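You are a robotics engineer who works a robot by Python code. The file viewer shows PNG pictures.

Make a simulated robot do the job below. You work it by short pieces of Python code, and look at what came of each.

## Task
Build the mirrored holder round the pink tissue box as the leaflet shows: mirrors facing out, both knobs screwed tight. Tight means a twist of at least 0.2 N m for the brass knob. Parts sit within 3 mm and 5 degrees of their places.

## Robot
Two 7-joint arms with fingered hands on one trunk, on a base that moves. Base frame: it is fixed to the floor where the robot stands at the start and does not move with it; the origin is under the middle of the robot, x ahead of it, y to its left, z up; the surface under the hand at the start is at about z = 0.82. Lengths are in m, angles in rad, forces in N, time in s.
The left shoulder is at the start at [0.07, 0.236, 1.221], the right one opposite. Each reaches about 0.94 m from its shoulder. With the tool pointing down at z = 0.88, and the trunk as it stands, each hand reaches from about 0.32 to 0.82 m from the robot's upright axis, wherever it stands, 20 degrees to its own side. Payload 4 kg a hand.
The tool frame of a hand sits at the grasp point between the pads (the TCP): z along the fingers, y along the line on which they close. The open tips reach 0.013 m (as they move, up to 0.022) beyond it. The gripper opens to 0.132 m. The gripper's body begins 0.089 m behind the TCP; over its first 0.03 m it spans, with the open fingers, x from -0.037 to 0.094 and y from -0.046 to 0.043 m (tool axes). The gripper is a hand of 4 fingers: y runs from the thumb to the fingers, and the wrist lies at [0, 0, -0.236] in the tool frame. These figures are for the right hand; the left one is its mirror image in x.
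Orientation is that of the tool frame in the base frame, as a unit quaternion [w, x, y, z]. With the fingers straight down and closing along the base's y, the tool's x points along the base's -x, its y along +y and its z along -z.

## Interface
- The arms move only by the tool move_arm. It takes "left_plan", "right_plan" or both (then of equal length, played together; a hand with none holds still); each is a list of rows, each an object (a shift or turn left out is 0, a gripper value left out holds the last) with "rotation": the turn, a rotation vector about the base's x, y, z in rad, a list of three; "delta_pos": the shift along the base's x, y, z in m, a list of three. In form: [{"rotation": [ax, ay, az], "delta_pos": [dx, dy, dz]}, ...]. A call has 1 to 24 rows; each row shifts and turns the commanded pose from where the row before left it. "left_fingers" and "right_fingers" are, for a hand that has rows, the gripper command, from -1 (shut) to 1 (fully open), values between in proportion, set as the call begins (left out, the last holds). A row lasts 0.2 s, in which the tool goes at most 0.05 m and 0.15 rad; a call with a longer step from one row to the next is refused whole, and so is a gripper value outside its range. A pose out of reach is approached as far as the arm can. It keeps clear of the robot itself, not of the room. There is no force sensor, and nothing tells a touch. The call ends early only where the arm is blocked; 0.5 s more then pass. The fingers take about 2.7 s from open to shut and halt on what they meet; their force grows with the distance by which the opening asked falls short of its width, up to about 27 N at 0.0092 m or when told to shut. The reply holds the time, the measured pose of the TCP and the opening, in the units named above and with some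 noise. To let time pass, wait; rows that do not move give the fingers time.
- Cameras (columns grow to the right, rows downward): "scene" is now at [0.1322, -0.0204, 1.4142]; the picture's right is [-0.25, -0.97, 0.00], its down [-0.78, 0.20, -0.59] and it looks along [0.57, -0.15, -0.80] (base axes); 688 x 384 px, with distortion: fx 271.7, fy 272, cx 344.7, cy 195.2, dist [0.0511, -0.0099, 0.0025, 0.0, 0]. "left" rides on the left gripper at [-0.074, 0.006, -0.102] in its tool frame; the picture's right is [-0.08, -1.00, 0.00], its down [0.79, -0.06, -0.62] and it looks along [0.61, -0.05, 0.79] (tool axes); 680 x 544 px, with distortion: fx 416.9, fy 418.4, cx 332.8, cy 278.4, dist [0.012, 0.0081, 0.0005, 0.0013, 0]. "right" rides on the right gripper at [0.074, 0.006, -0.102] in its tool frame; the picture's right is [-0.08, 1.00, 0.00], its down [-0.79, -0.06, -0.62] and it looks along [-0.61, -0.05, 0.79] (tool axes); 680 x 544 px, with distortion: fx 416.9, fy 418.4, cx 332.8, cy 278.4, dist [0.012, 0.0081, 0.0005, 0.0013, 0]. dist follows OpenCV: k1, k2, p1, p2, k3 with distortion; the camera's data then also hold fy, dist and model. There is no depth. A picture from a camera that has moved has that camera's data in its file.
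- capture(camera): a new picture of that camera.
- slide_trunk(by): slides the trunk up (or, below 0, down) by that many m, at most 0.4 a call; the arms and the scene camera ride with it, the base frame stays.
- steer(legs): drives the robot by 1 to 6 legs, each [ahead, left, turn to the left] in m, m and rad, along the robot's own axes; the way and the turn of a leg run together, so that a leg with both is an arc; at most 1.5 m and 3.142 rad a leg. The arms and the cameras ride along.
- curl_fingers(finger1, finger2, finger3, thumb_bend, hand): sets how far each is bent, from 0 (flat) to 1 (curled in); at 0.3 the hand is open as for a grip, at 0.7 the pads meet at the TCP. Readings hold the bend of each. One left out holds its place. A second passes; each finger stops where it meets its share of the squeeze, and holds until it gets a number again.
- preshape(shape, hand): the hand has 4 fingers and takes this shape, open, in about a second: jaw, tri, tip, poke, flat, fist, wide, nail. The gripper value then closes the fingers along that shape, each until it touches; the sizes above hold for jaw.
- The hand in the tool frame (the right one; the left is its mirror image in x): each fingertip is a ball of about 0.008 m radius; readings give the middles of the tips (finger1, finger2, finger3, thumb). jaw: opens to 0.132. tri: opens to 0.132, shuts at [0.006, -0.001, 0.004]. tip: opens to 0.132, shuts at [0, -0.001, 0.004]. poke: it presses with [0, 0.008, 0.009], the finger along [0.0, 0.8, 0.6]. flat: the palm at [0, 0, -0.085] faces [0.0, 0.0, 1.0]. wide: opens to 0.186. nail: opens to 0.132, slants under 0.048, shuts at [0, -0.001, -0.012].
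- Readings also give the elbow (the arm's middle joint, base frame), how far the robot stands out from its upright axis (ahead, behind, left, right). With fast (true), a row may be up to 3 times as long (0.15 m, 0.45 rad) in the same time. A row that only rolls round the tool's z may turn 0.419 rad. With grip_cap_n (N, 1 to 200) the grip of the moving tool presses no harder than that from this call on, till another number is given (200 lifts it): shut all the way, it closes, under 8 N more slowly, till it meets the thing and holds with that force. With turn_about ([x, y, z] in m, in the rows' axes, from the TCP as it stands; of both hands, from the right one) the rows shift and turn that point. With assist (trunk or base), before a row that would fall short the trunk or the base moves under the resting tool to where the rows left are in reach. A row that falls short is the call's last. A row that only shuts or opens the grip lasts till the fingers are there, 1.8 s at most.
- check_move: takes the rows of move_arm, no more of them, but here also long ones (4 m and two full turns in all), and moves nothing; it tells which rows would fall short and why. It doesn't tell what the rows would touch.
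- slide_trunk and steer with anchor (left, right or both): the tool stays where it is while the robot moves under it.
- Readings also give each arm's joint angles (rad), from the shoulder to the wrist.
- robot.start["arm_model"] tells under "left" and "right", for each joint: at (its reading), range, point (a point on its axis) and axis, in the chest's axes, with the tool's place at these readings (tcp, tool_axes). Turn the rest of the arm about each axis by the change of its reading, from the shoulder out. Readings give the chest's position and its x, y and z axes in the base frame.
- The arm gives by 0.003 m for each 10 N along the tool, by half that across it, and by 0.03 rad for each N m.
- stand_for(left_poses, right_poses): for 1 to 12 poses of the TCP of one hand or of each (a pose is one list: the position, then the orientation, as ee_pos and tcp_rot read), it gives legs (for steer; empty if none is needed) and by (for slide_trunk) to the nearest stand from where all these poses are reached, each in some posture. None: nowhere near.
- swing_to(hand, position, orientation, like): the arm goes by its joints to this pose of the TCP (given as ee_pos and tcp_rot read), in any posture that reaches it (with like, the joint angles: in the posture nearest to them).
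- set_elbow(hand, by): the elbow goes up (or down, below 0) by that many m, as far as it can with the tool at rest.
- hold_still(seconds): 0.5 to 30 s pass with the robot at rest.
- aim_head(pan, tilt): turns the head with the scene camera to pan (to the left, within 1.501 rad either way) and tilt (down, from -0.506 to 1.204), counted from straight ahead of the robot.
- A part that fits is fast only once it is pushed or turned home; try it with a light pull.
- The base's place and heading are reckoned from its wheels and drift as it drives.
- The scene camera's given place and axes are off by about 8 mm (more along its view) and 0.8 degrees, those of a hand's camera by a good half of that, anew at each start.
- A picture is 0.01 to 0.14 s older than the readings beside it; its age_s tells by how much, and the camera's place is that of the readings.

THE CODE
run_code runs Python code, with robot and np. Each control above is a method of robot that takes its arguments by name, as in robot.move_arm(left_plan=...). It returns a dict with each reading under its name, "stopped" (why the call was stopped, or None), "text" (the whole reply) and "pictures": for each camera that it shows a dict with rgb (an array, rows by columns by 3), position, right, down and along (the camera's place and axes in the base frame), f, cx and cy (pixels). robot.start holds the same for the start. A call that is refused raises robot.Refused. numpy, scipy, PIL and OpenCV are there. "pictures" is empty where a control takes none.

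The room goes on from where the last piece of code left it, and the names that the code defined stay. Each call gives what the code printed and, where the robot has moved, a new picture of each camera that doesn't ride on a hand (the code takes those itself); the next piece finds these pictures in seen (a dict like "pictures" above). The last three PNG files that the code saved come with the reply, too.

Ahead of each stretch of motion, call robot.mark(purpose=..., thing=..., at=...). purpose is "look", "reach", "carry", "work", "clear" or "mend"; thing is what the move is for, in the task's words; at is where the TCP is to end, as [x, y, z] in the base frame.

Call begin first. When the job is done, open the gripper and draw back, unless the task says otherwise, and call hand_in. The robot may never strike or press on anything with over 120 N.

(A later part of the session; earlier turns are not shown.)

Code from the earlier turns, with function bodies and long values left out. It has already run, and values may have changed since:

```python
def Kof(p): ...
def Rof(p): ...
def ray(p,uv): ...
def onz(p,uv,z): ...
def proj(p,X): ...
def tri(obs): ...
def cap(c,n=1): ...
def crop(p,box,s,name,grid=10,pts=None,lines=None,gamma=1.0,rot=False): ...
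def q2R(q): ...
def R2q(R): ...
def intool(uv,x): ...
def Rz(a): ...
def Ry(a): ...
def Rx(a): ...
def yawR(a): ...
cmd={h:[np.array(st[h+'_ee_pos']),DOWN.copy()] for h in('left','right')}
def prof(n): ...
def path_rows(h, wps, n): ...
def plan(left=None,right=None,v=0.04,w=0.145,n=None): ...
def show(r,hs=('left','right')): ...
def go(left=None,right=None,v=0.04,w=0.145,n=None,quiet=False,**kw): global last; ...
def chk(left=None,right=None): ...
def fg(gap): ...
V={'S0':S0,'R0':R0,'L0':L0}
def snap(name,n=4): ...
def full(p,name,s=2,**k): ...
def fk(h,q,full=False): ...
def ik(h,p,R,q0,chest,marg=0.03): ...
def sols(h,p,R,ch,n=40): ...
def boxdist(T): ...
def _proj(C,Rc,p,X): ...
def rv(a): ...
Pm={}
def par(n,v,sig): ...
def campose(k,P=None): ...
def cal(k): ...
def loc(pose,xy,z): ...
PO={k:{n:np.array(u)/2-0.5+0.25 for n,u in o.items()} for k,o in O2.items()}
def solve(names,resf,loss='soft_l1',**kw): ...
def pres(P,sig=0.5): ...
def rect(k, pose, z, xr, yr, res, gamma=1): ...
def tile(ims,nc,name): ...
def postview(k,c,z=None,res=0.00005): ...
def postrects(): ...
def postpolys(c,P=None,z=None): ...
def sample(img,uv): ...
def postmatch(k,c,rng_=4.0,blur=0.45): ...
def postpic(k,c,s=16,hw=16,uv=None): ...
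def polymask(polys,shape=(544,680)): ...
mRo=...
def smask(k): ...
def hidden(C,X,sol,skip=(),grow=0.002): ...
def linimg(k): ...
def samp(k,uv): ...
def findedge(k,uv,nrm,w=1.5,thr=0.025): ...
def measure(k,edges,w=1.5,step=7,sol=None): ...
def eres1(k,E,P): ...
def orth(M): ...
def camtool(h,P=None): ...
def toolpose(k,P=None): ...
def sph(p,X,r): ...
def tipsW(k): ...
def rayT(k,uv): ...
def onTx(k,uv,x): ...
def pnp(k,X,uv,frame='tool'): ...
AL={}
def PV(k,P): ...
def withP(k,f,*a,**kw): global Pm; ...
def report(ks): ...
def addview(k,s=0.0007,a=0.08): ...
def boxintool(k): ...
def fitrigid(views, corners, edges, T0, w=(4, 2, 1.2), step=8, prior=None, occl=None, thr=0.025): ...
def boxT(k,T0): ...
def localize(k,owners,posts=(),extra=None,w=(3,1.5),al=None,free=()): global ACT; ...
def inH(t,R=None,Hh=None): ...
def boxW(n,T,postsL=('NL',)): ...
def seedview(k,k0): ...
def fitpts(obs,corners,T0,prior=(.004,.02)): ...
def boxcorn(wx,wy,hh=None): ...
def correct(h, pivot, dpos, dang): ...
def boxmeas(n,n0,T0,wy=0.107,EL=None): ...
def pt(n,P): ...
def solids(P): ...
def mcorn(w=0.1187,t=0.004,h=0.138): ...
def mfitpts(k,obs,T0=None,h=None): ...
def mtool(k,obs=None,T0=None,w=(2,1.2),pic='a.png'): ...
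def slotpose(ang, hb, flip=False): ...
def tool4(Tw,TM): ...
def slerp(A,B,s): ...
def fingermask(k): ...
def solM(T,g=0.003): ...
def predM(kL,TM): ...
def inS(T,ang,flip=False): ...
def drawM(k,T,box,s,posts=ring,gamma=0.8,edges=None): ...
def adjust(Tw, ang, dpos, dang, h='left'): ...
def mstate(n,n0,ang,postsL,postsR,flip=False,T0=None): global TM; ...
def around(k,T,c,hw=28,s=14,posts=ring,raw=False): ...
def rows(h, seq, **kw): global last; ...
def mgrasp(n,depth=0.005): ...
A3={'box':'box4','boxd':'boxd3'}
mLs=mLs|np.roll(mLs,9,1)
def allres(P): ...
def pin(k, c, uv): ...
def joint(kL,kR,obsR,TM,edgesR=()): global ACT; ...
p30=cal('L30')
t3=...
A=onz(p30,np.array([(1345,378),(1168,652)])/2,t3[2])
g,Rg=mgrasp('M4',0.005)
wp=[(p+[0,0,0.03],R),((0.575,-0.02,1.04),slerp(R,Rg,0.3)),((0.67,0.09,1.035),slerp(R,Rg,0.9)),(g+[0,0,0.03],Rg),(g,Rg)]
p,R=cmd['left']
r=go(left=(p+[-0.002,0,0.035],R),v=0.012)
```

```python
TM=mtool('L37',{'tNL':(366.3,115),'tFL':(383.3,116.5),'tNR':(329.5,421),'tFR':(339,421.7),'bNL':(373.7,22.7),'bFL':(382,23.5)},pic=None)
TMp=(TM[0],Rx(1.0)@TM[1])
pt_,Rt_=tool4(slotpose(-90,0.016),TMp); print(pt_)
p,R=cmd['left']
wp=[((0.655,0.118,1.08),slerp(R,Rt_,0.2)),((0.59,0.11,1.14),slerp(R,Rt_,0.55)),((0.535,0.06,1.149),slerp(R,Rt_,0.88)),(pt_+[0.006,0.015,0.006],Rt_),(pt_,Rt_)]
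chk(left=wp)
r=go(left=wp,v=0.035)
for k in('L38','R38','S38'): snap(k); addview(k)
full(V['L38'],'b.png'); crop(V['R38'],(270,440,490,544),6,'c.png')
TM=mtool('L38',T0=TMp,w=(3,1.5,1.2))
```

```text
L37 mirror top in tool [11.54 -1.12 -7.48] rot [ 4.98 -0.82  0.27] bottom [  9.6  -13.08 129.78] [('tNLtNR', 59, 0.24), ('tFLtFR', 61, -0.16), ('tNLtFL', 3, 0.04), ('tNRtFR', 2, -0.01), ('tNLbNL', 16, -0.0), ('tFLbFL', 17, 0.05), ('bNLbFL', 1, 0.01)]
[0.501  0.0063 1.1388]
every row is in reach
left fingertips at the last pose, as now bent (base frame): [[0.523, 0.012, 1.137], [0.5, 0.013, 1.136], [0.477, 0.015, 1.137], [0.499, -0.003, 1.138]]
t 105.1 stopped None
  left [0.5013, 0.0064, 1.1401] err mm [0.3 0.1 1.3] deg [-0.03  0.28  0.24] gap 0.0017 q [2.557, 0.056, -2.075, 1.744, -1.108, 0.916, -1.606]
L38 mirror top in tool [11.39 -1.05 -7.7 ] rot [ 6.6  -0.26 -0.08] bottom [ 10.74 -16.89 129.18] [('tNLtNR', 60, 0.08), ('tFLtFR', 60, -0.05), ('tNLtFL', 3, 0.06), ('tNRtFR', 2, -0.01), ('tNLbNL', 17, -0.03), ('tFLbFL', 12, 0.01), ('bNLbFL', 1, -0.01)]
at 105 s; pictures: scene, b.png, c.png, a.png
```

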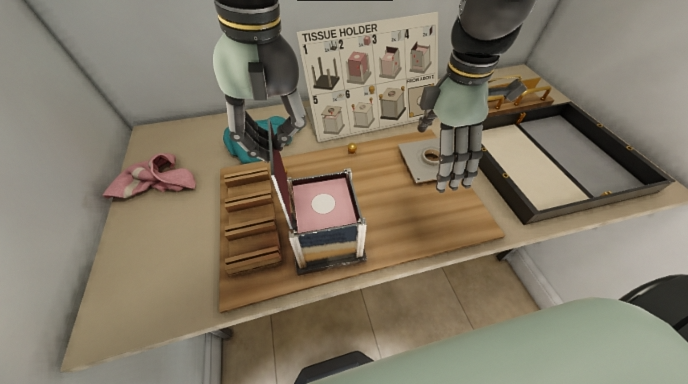

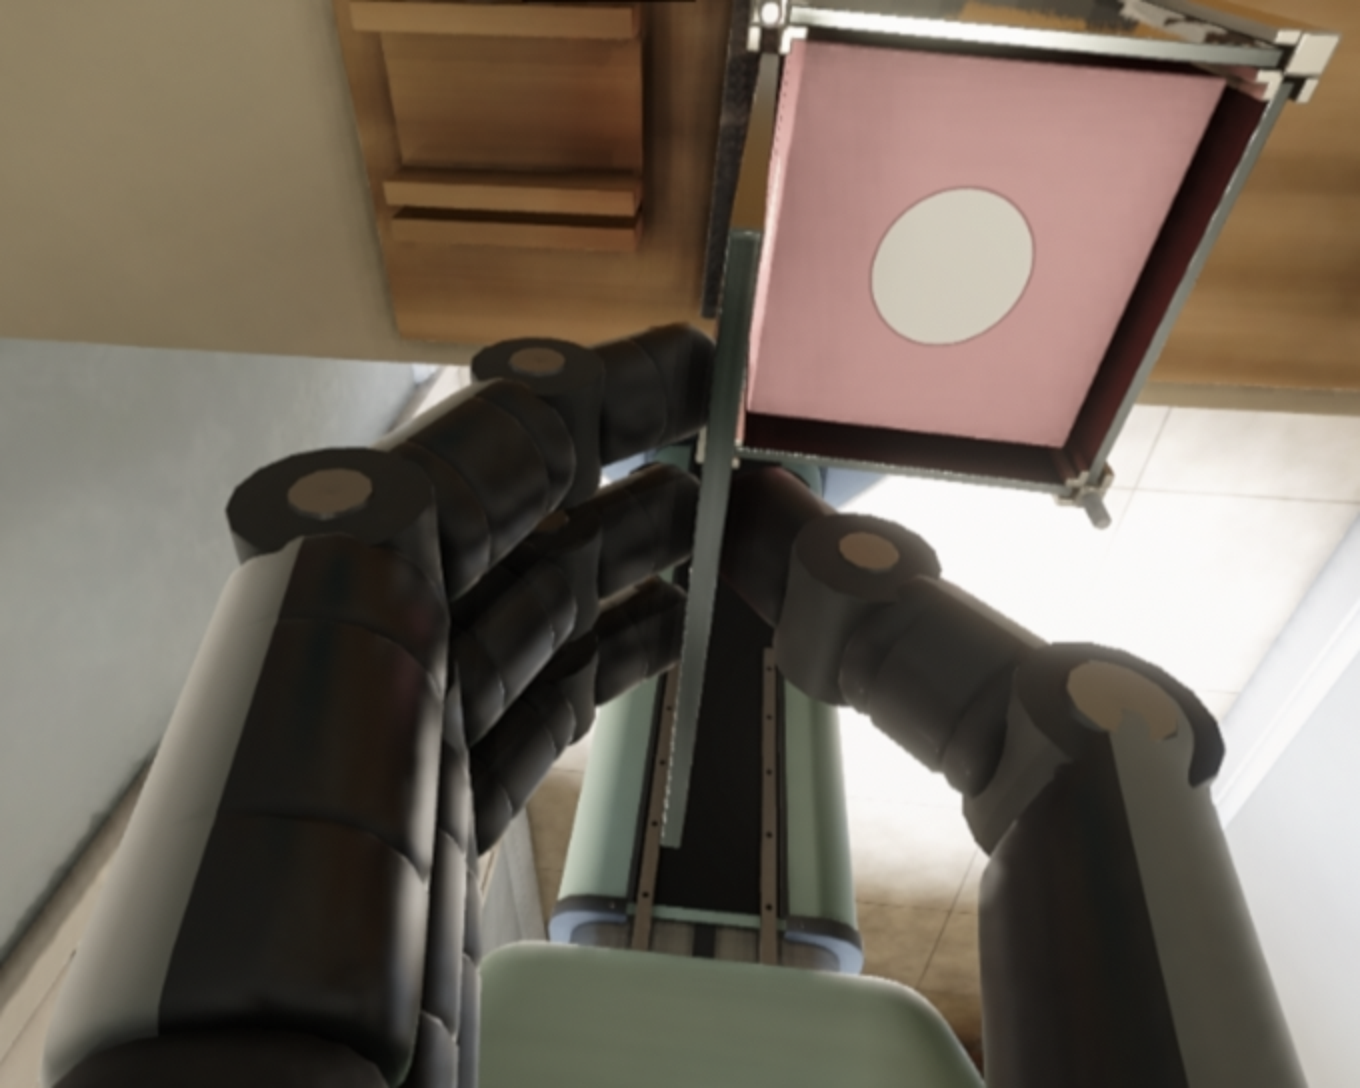

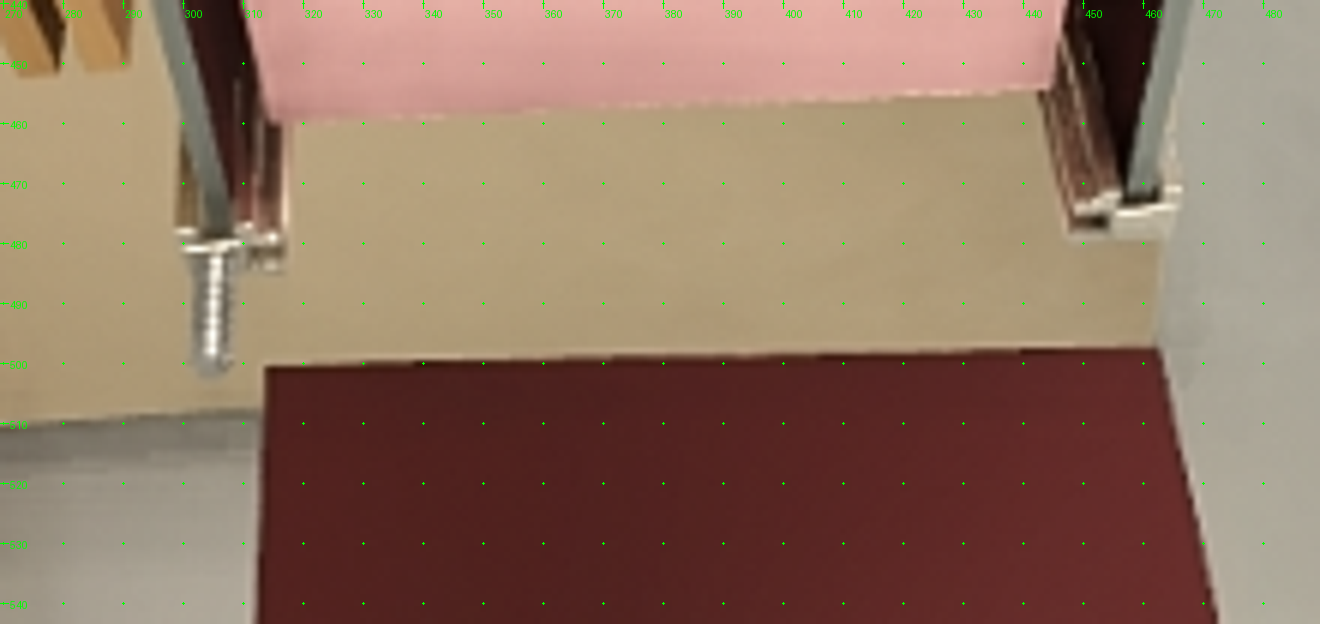

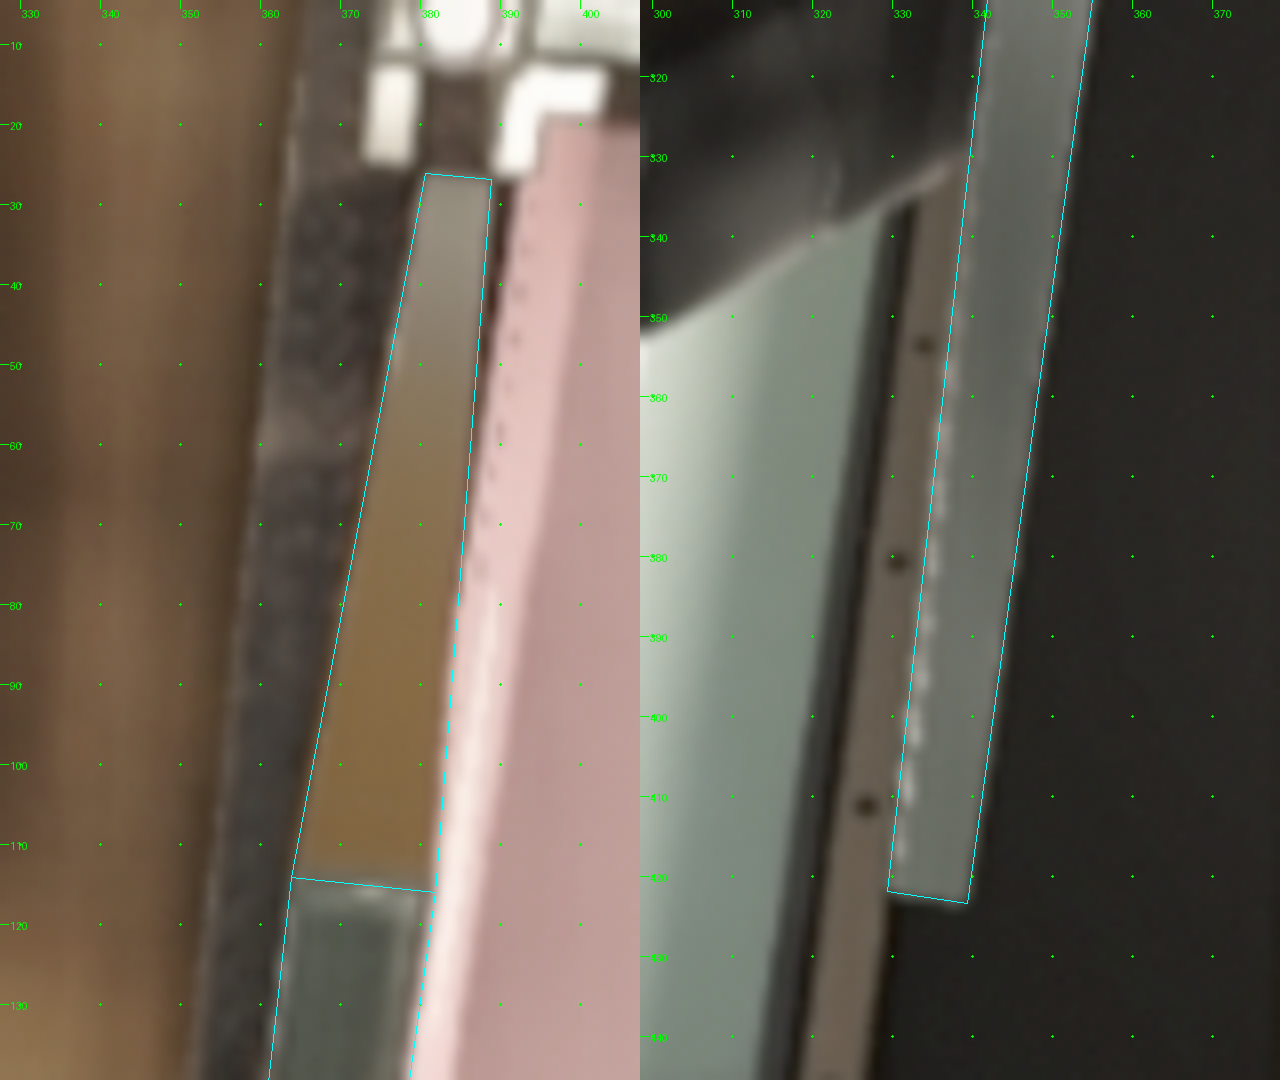

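```python
V['L38']['mask']=mLs; V['R38']['mask']=mRo
Tw=predM('L38',TM)
PO['L38']={'pc.FL':np.array([386.1,6.2])}
localize('L38',['box'],('FR',),solM(Tw),w=(5,3,1.3),al=A3)
Tw=predM('L38',TM); inS(Tw,-90)
seedview('R38','R32'); localize('R38',['base','lid'],('FR','NR','FL','NL'),solM(Tw),w=(3,1.3),al=A3)
Tw=joint('L38','R38',{'bFL':(313.6,500.6),'bFR':(462.6,497.2)},TM); o,a=inS(Tw,-90)
tile([around('L38',Tw,'FL'),drawM('R38',Tw,(280,460,336,516),14),drawM('L38',Tw,(330,200,386,256),14),drawM('R38',Tw,(430,455,486,511),14)],2,'a.png')
```

```text
L38 v [ 0.2 -0.9 -0.1 -0.2 -0.1 -2.8] edges 3 rms 0.22 [] {'pc.FL': [0.3, -0.9]}
  lower +y corner [ 0.44 -2.15 16.38]  lower -y corner [ 1.35 -2.13 18.36]  top [ -0.71   0.17 155.14]  deg [-0.96 -0.66  0.45]  (x: inward)
R38 v [ 0.4 -0.3 -0.4  0.8  0.8  1.3] edges 5 rms 0.40 [('base.NL', 'base.NR', 0.6)] {}
R resid [-0.18  0.02 -0.81  0.03]
L38 v [ 0.  -0.9 -0.2 -0.2 -0.2 -2. ] edges 3 rms 0.27 [] {'pc.FL': [0.3, -1.2]}
  lower +y corner [ 0.49 -2.27 16.26]  lower -y corner [ 1.5  -2.25 18.22]  top [ -0.61   0.02 155.01]  deg [-0.95 -0.66  0.49]  (x: inward)
at 105 s; pictures: a.png
```

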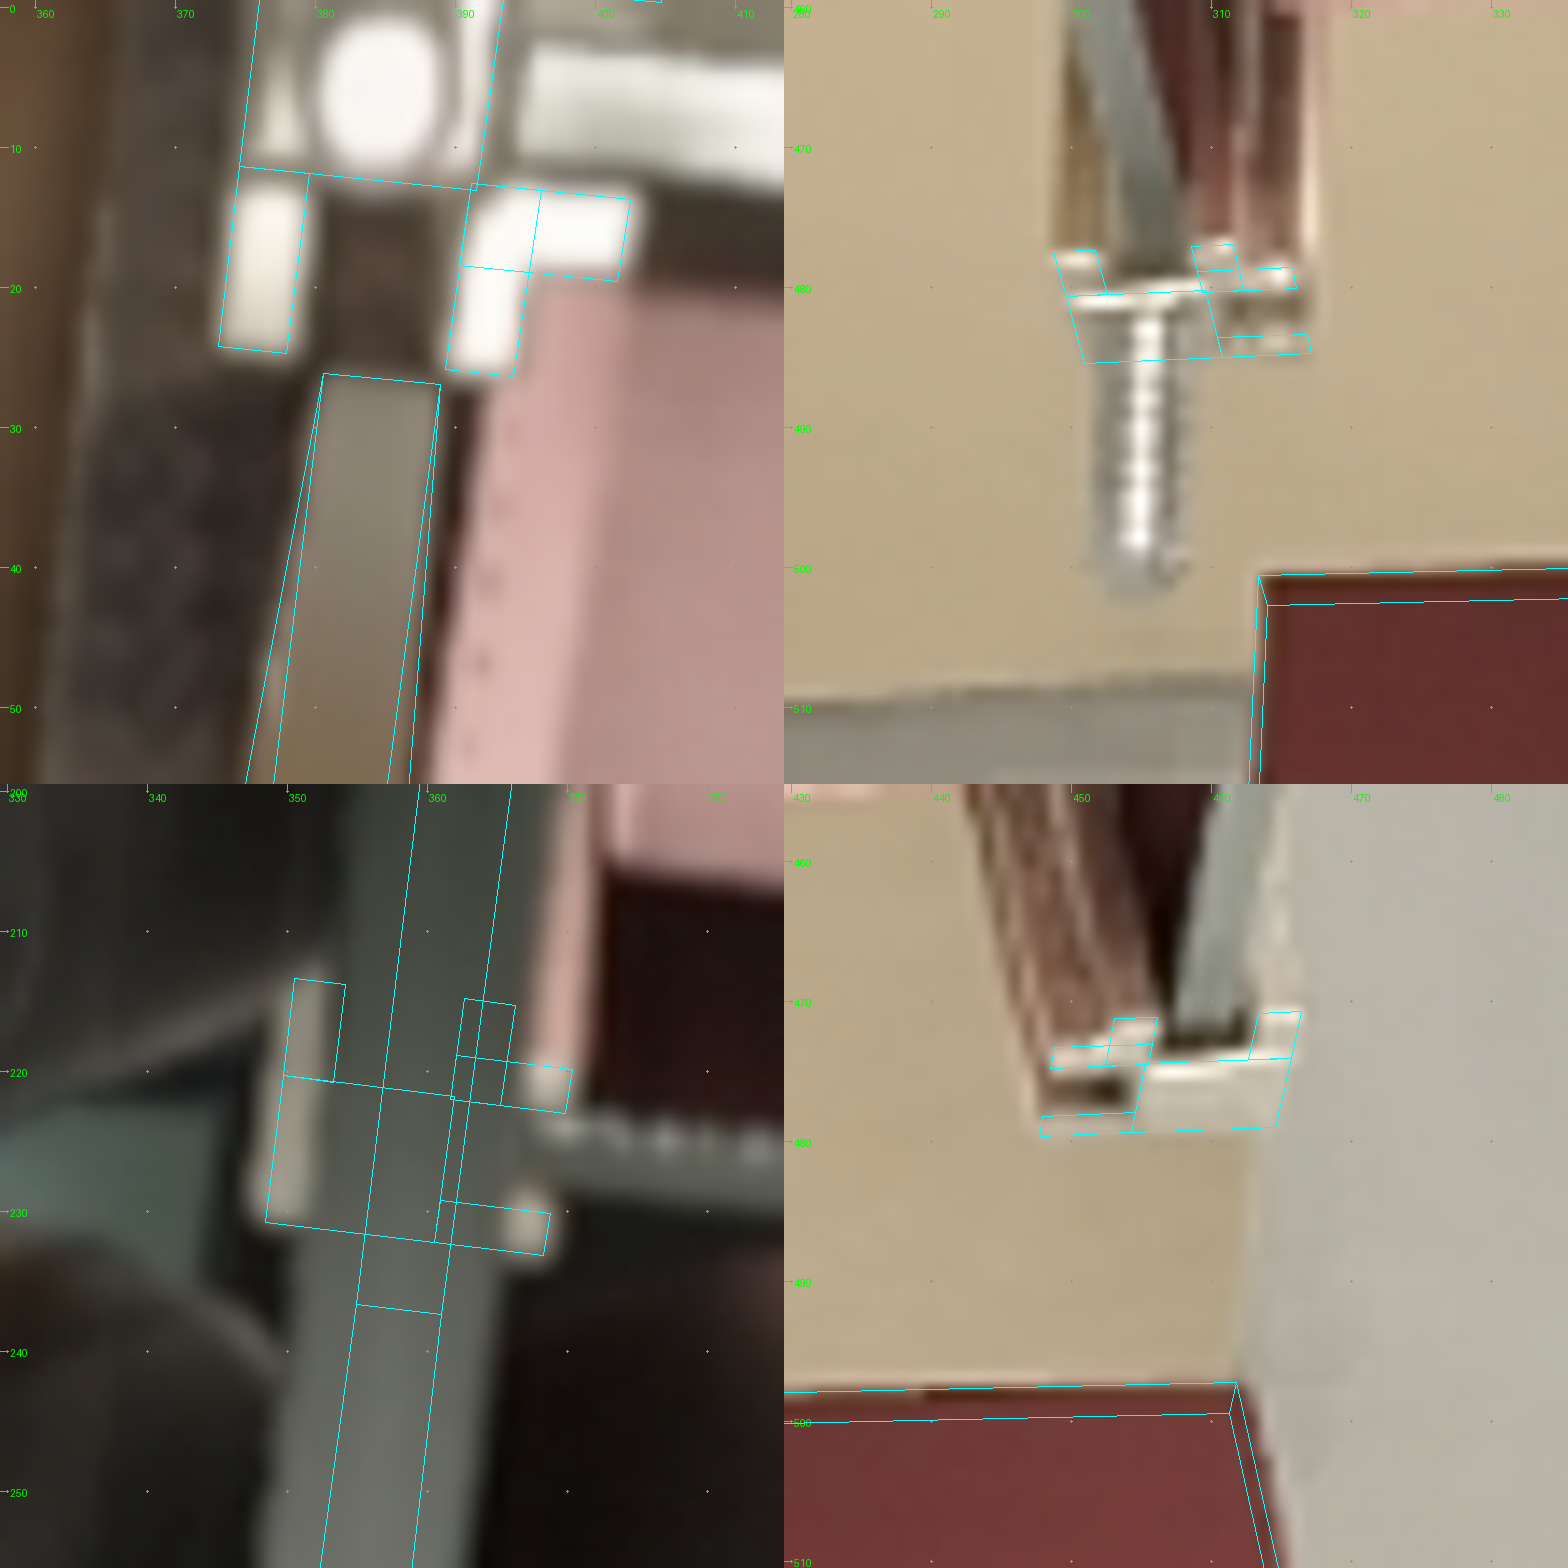

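```python
p,R=adjust(Tw,-90,[-o[0]-0.5,-o[1]+0.15,3.4-o[2]],[-a[0],0,-a[2]]); print((p-cmd['left'][0])*1000)
r=go(left=(p,R),n=3)
for k in('L39','R39'): snap(k); addview(k)
TM=mtool('L39',T0=TM,w=(2,1.0),pic=None)
tile([crop(V['L39'],(357,0,413,56),14,'tmp.jpg',gamma=0.7),crop(V['R39'],(285,460,329,504),18,'tmp.jpg',gamma=0.8),crop(V['L39'],(330,200,386,256),14,'tmp.jpg',gamma=0.7),crop(V['R39'],(435,455,479,499),18,'tmp.jpg',gamma=0.8)],2,'a.png')
```

```text
[  0.3792   1.3644 -13.6301]
t 106.1 stopped None
  left [0.5004, 0.008, 1.1254] err mm [-1.   0.3  0.2] deg [0.35 0.44 0.23] gap 0.0017 q [2.538, 0.059, -2.07, 1.777, -1.096, 0.866, -1.58]
L39 mirror top in tool [11.42 -0.99 -7.69] rot [ 6.91 -0.27 -0.1 ] bottom [ 10.76 -17.56 129.11] [('tNLtNR', 57, 0.09), ('tFLtFR', 58, -0.03), ('tNLtFL', 3, 0.06), ('tNRtFR', 2, -0.01), ('tNLbNL', 16, -0.07), ('tFLbFL', 17, 0.05), ('bNLbFL', 1, 0.02)]
at 106 s; pictures: scene, a.png
```

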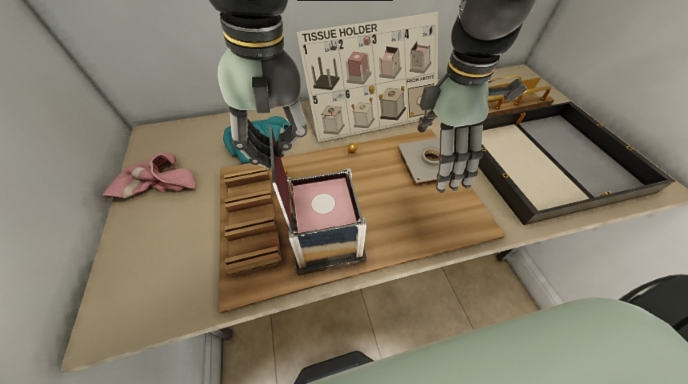

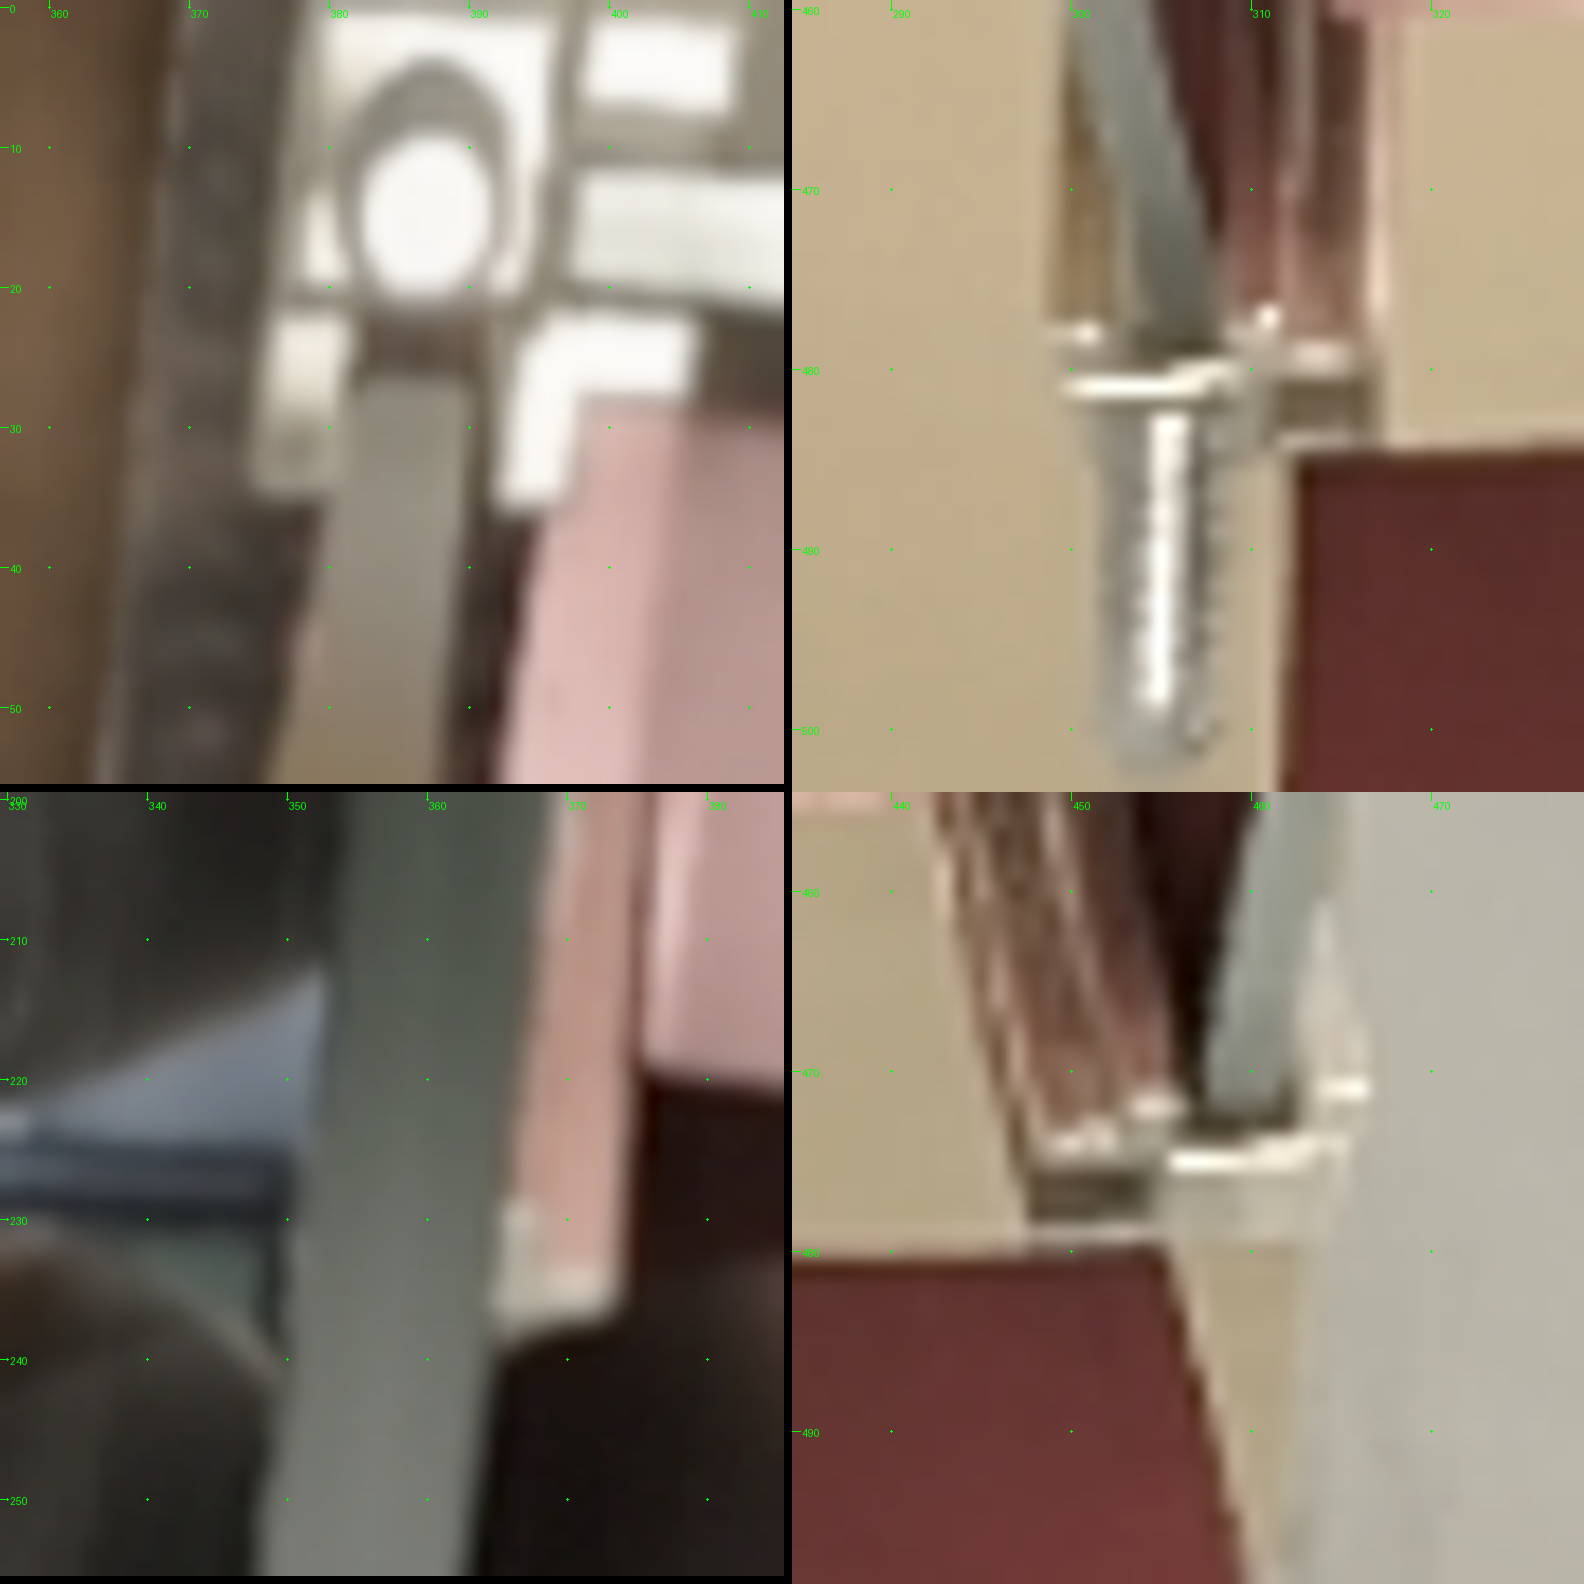

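```python
V['L39']['mask']=mLs; V['R39']['mask']=mRo
Tw=predM('L39',TM)
PO['L39']={'pc.FL':np.array([388.7,14.4])}
localize('L39',['box'],('FR',),solM(Tw),w=(5,3,1.3),al=A3)
seedview('R39','R38'); localize('R39',['base','lid'],('FR','NR'),solM(Tw),w=(3,1.3),al=A3)
Tw=joint('L39','R39',{'bFL':(312.7,484.8),'bFR':(455.0,479.6)},TM); o,a=inS(Tw,-90)
tile([around('L39',Tw,'FL'),drawM('R39',Tw,(280,460,336,516),14),drawM('L39',Tw,(330,200,386,256),14),drawM('R39',Tw,(430,455,486,511),14)],2,'a.png')
```

```text
L39 v [ 0.5  1.7 -0.5  0.4  0.  -3.7] edges 3 rms 0.31 [] {}
R39 v [ 0.2 -0.2 -0.5  0.3  0.8  1.3] edges 5 rms 0.40 [('base.NL', 'base.NR', 0.5)] {}
R resid [-0.93  0.54 -0.29  0.16]
L39 v [ 0.3  1.8 -1.1 -0.4  0.3 -2.5] edges 3 rms 0.34 [] {'pc.FL': [-0.1, -0.6], 'pc.FR': [0.5, 0.1]}
  lower +y corner [-0.36 -0.32  3.31]  lower -y corner [-0.14 -0.32  3.37]  top [ -1.64  -0.26 141.13]  deg [-0.03 -0.58  0.11]  (x: inward)
at 106 s; pictures: a.png
```

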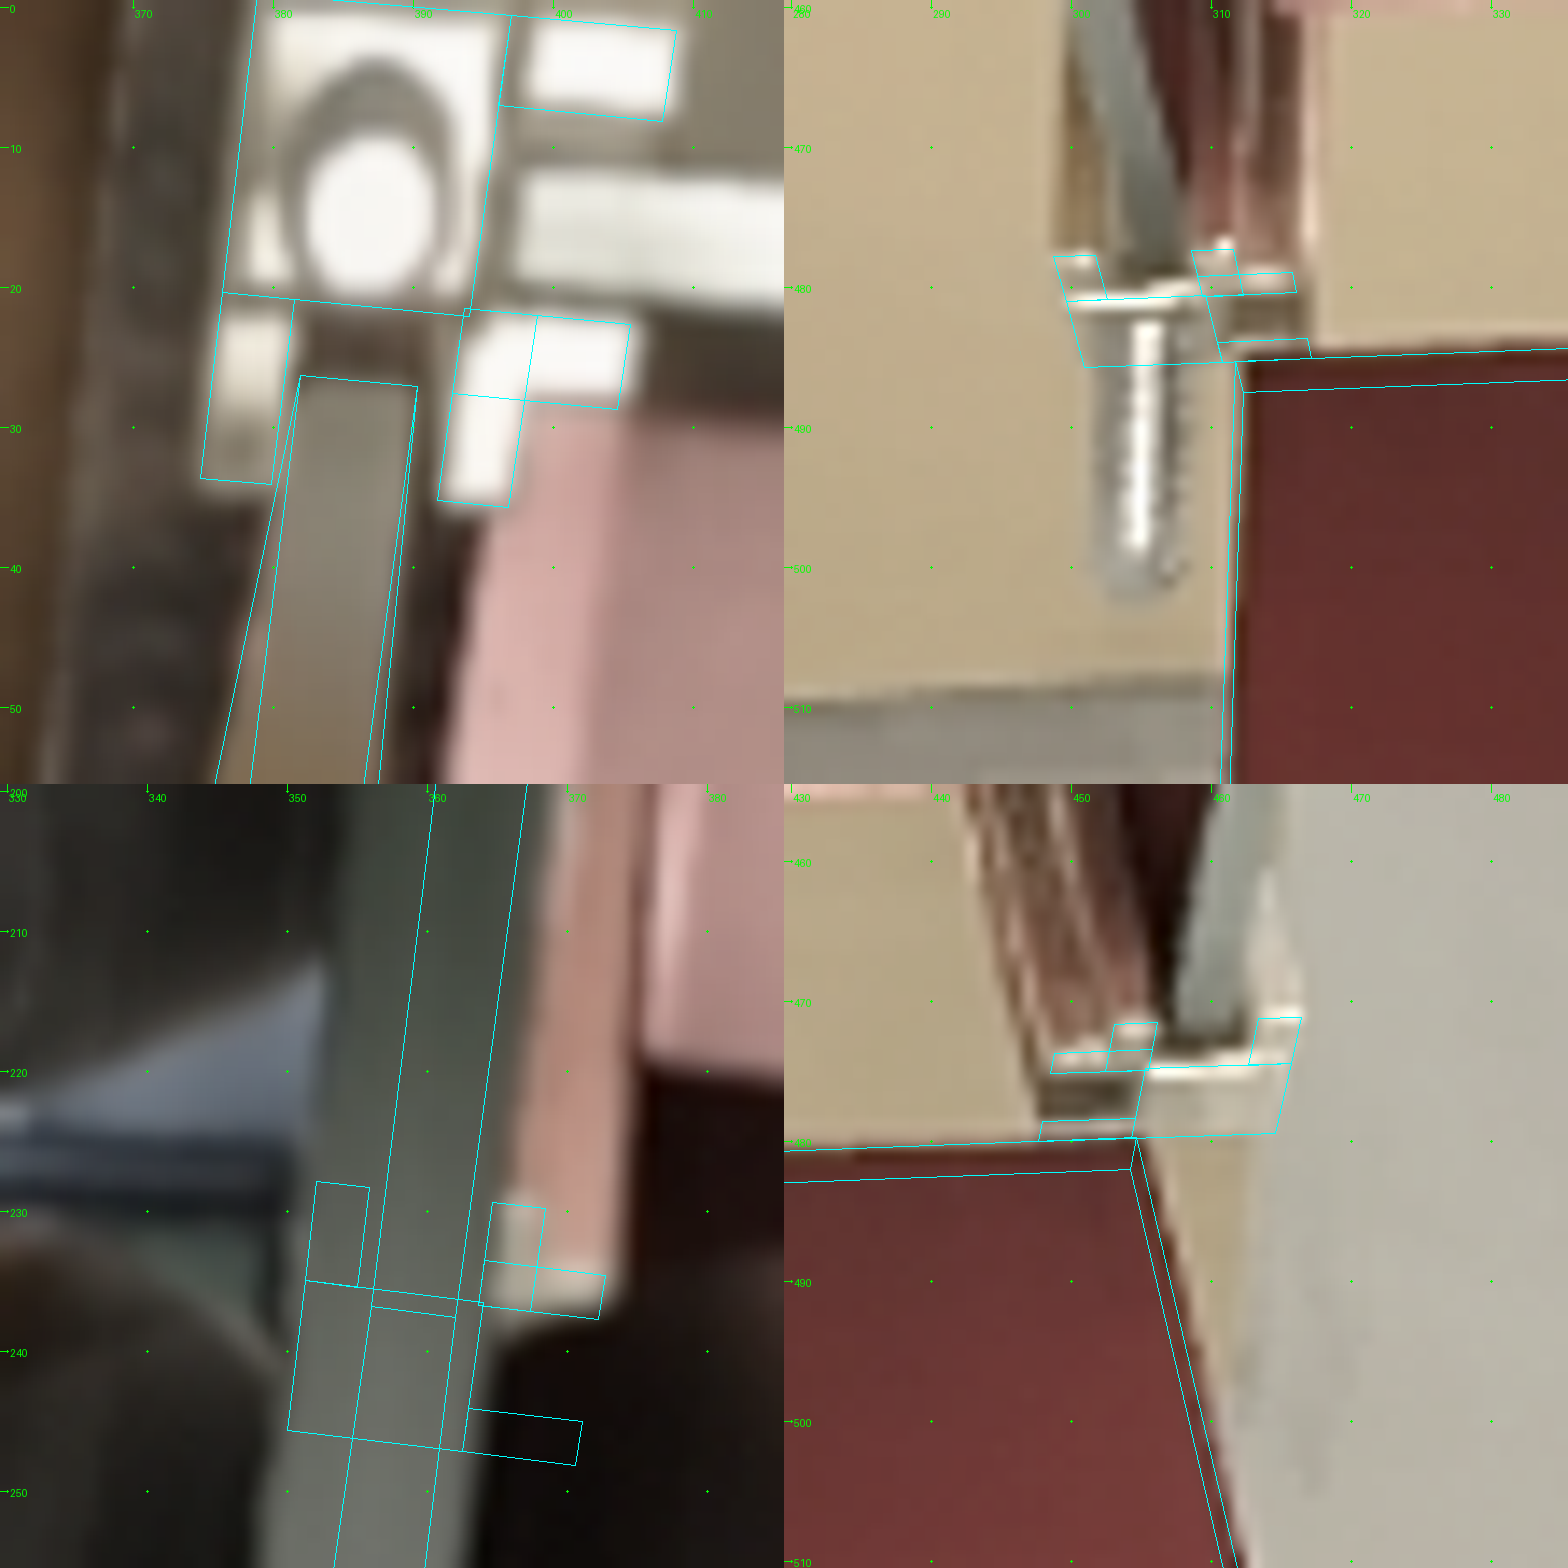

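```python
p,R=adjust(Tw,-90,[0.35,0.65,0],[0,0,0])
r=rows('left',[(p+[0,0,-z/1000],R) for z in(0.3,1.5,4.5,7.8)])
for k in('L40','R40'): snap(k); addview(k)
TM=mtool('L40',T0=TM,w=(2,1.0),pic=None)
tile([crop(V['L40'],(357,0,413,56),14,'tmp.jpg',gamma=0.7),crop(V['R40'],(285,460,329,504),18,'tmp.jpg',gamma=0.8),crop(V['L40'],(330,200,386,256),14,'tmp.jpg',gamma=0.7),crop(V['R40'],(435,455,479,499),18,'tmp.jpg',gamma=0.8)],2,'a.png')
```

```text
t 107.2 stopped None
  left [0.5004, 0.0086, 1.1204] err mm [-1.6  1.3  3. ] deg [0.45 0.1  0.22] gap 0.0015 q [2.524, 0.061, -2.07, 1.785, -1.089, 0.846, -1.569]
L40 mirror top in tool [11.53 -1.18 -7.38] rot [ 6.64 -0.28  0.1 ] bottom [ 10.88 -17.1  129.5 ] [('tNLtNR', 56, -0.01), ('tFLtFR', 54, -0.07), ('tNLtFL', 3, 0.02), ('tNRtFR', 2, -0.0), ('tNLbNL', 16, 0.01), ('tFLbFL', 15, -0.02)]
at 107 s; pictures: scene, a.png
```

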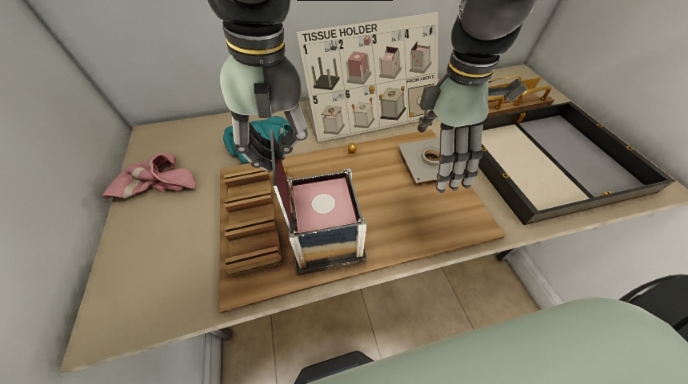

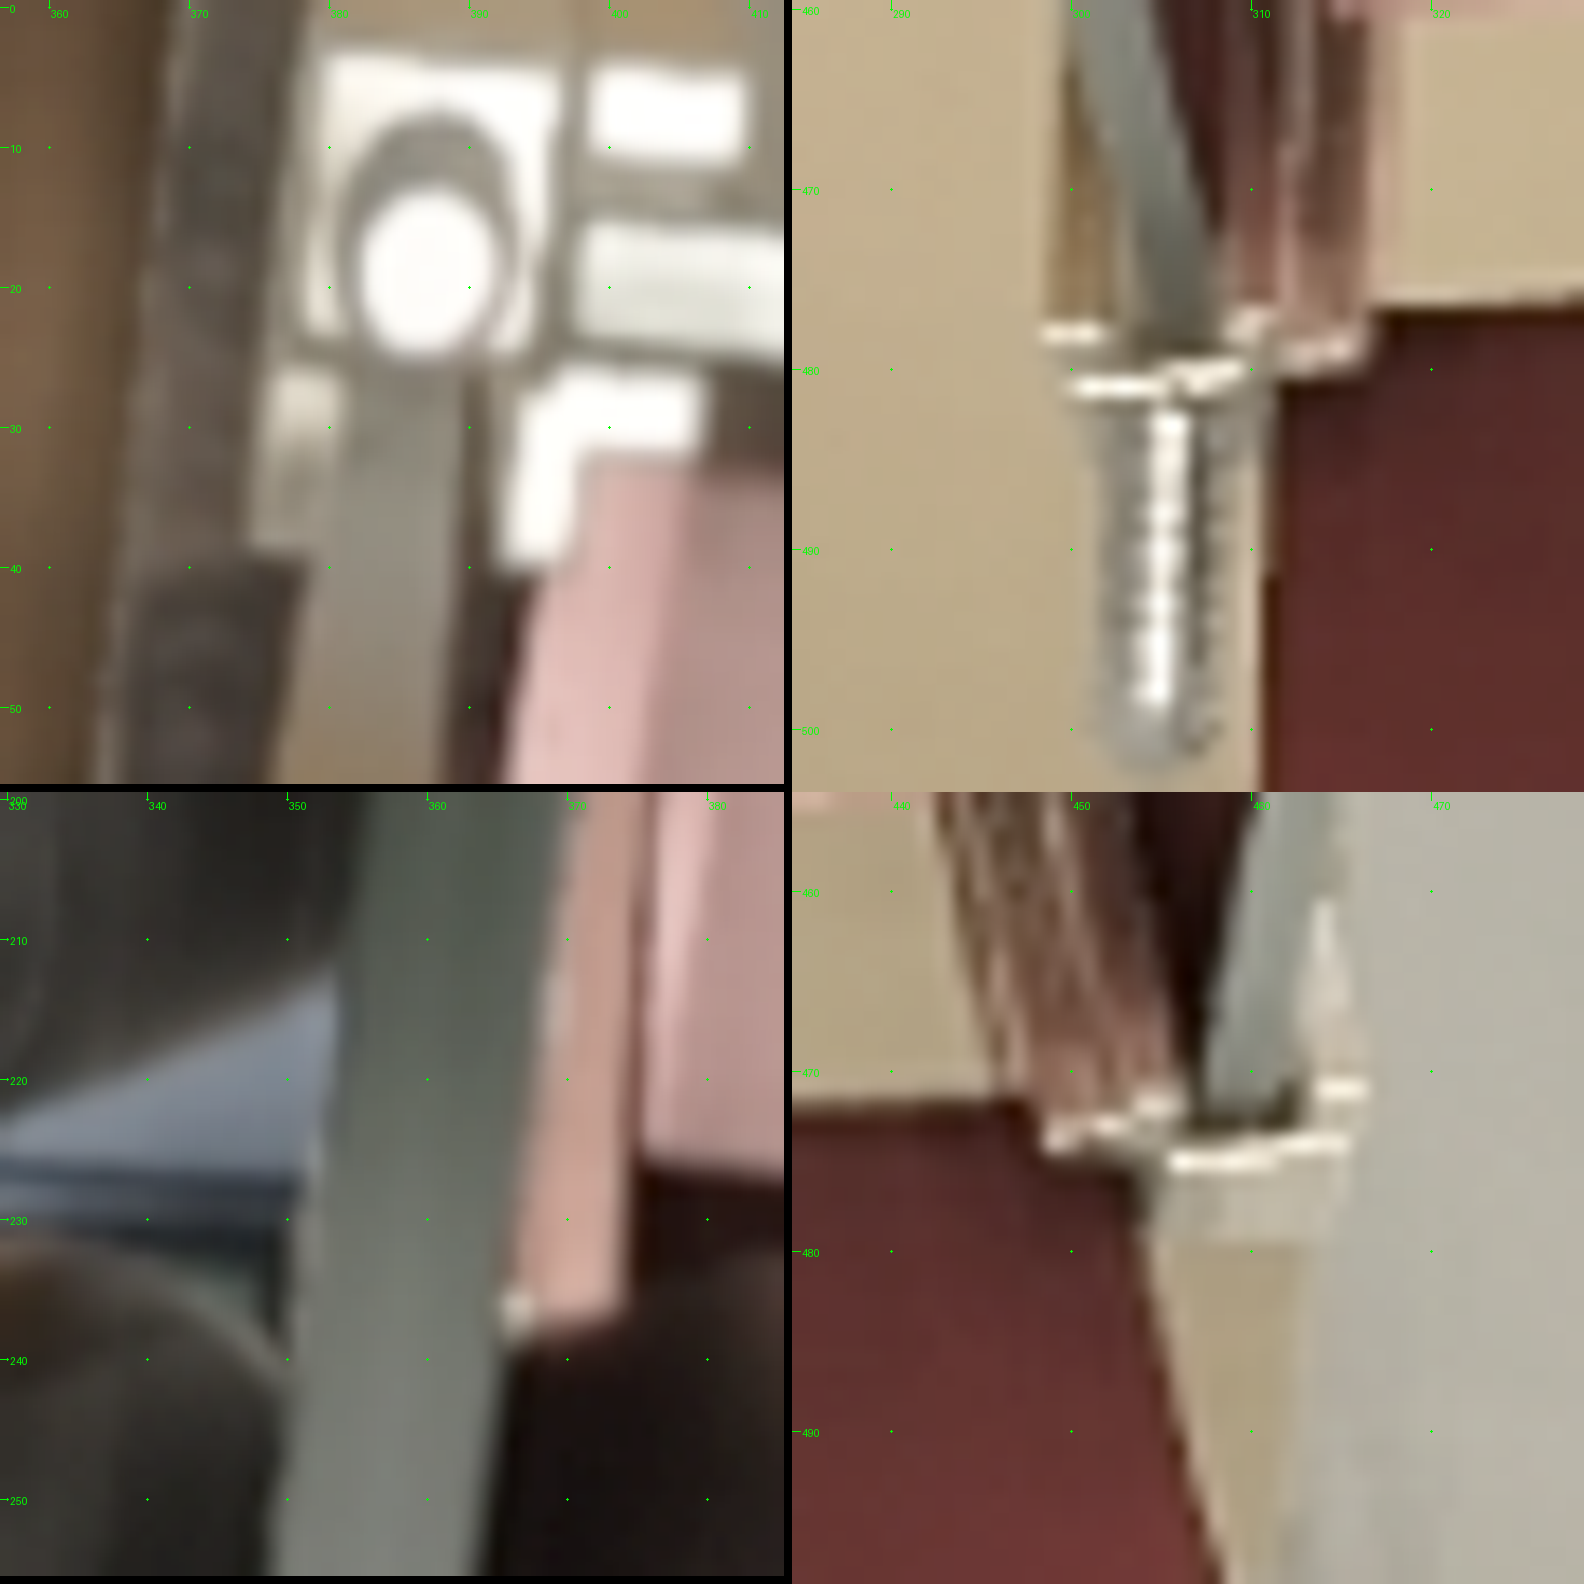

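```python
p,R=cmd['left']; inn=slotpose(-90,0)[1]@[1,0,0]
r=go(left=[(p+0.0005*inn+[0,0,-0.015],R),(p+0.0014*inn+[0,0,-0.1245],R)],v=0.018)
for k in('L41','R41'): snap(k); addview(k)
full(V['L41'],'a.png',1); crop(V['R41'],(260,370,500,544),4,'b.png',grid=0)
```

```text
t 109.6 stopped None
  left [0.5013, 0.0054, 0.9957] err mm [-0.6 -0.5  2.8] deg [0.46 0.21 0.22] gap 0.0014 q [2.297, 0.028, -2.131, 1.874, -0.979, 0.564, -1.435]
at 110 s; pictures: scene, a.png, b.png
```

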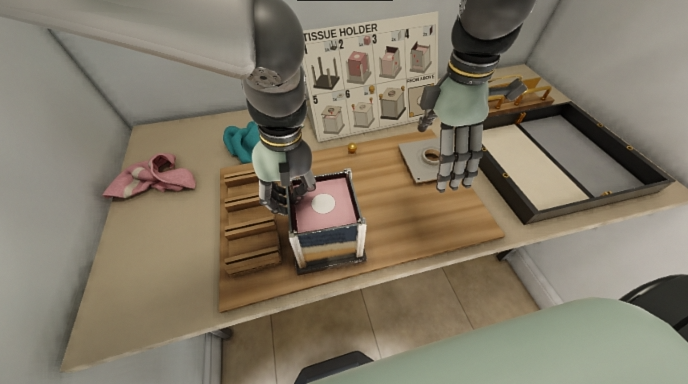

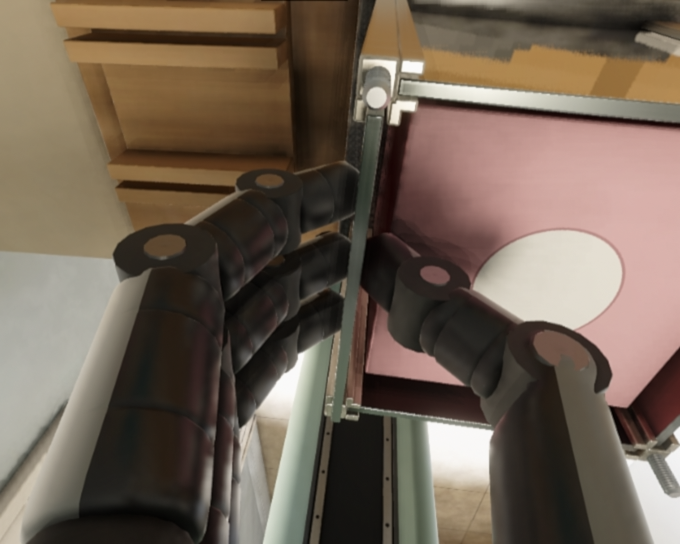

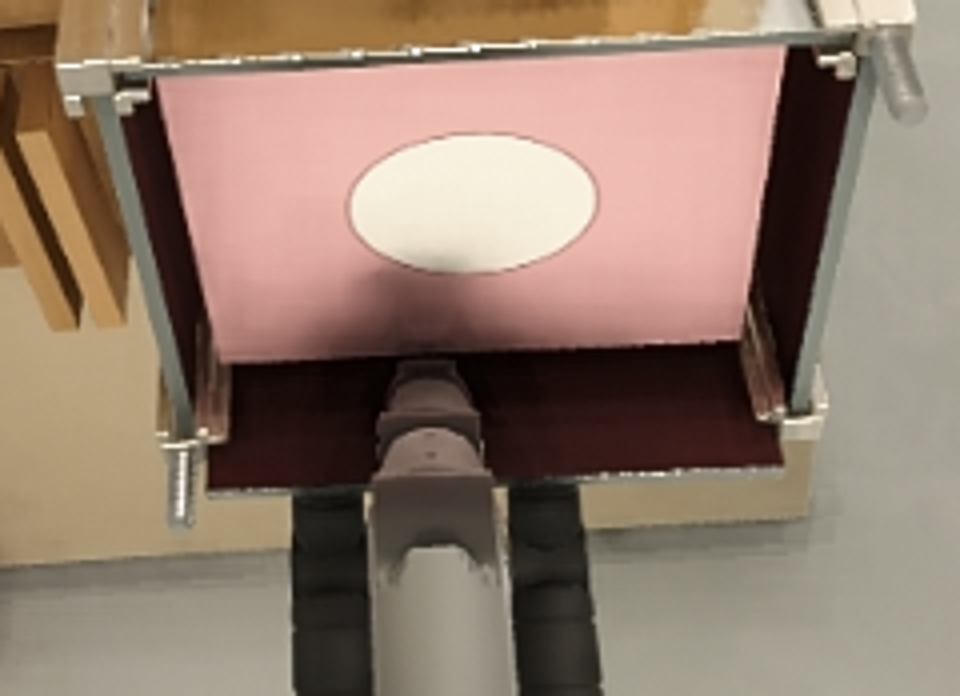

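```python
robot.mark(purpose='clear',thing='mirror (left side)',at=[0.49,0.13,1.05])
p,R=cmd['left']
r=go(left=(p+[0,0,-0.001],R),n=1,left_fingers=fg(0.012))
addview('R7'); AL['R7']={'box':'box2'}; localize('R7',['box','lid'],(),None,w=(3,1.5))
Ld=Pm['lid']
tile([rect(k,Ld,Ld[3]+dz,(-0.04,0.04),(-0.04,0.04),0.00016) for k in('R0','R4','L26') for dz in(0,0.012)],3,'a.png')
tile([rect(k,Ld,Ld[3],xr,yr,0.00006) for k,xr,yr in(('R0',(0.05,0.08),(-0.08,-0.05)),('R7',(0.05,0.08),(-0.08,-0.05)),('L26',(-0.08,-0.05),(0.05,0.08)),('R14',(-0.08,-0.05),(0.05,0.08)))],2,'b.png')
tile([crop(V['R7'],(435,365,485,420),12,'tmp.jpg'),crop(V['R14'],(20,195,85,250),12,'tmp.jpg'),crop(V['R14'],(160,345,215,400),12,'tmp.jpg'),crop(V['L2'],(580,50,645,110),11,'tmp.jpg')],2,'c.png')
```

```text
t 110.3 stopped None
  left [0.501, 0.0067, 0.9943] err mm [-0.9  0.8  2.4] deg [0.34 0.22 0.22] gap 0.0023 q [2.295, 0.026, -2.133, 1.873, -0.977, 0.562, -1.436]
R7 v [ 0.6  0.5 -0.3 -1.3  1.1  0.8] edges 8 rms 0.35 [] {}
at 110 s; pictures: scene, a.png, b.png, c.png
```

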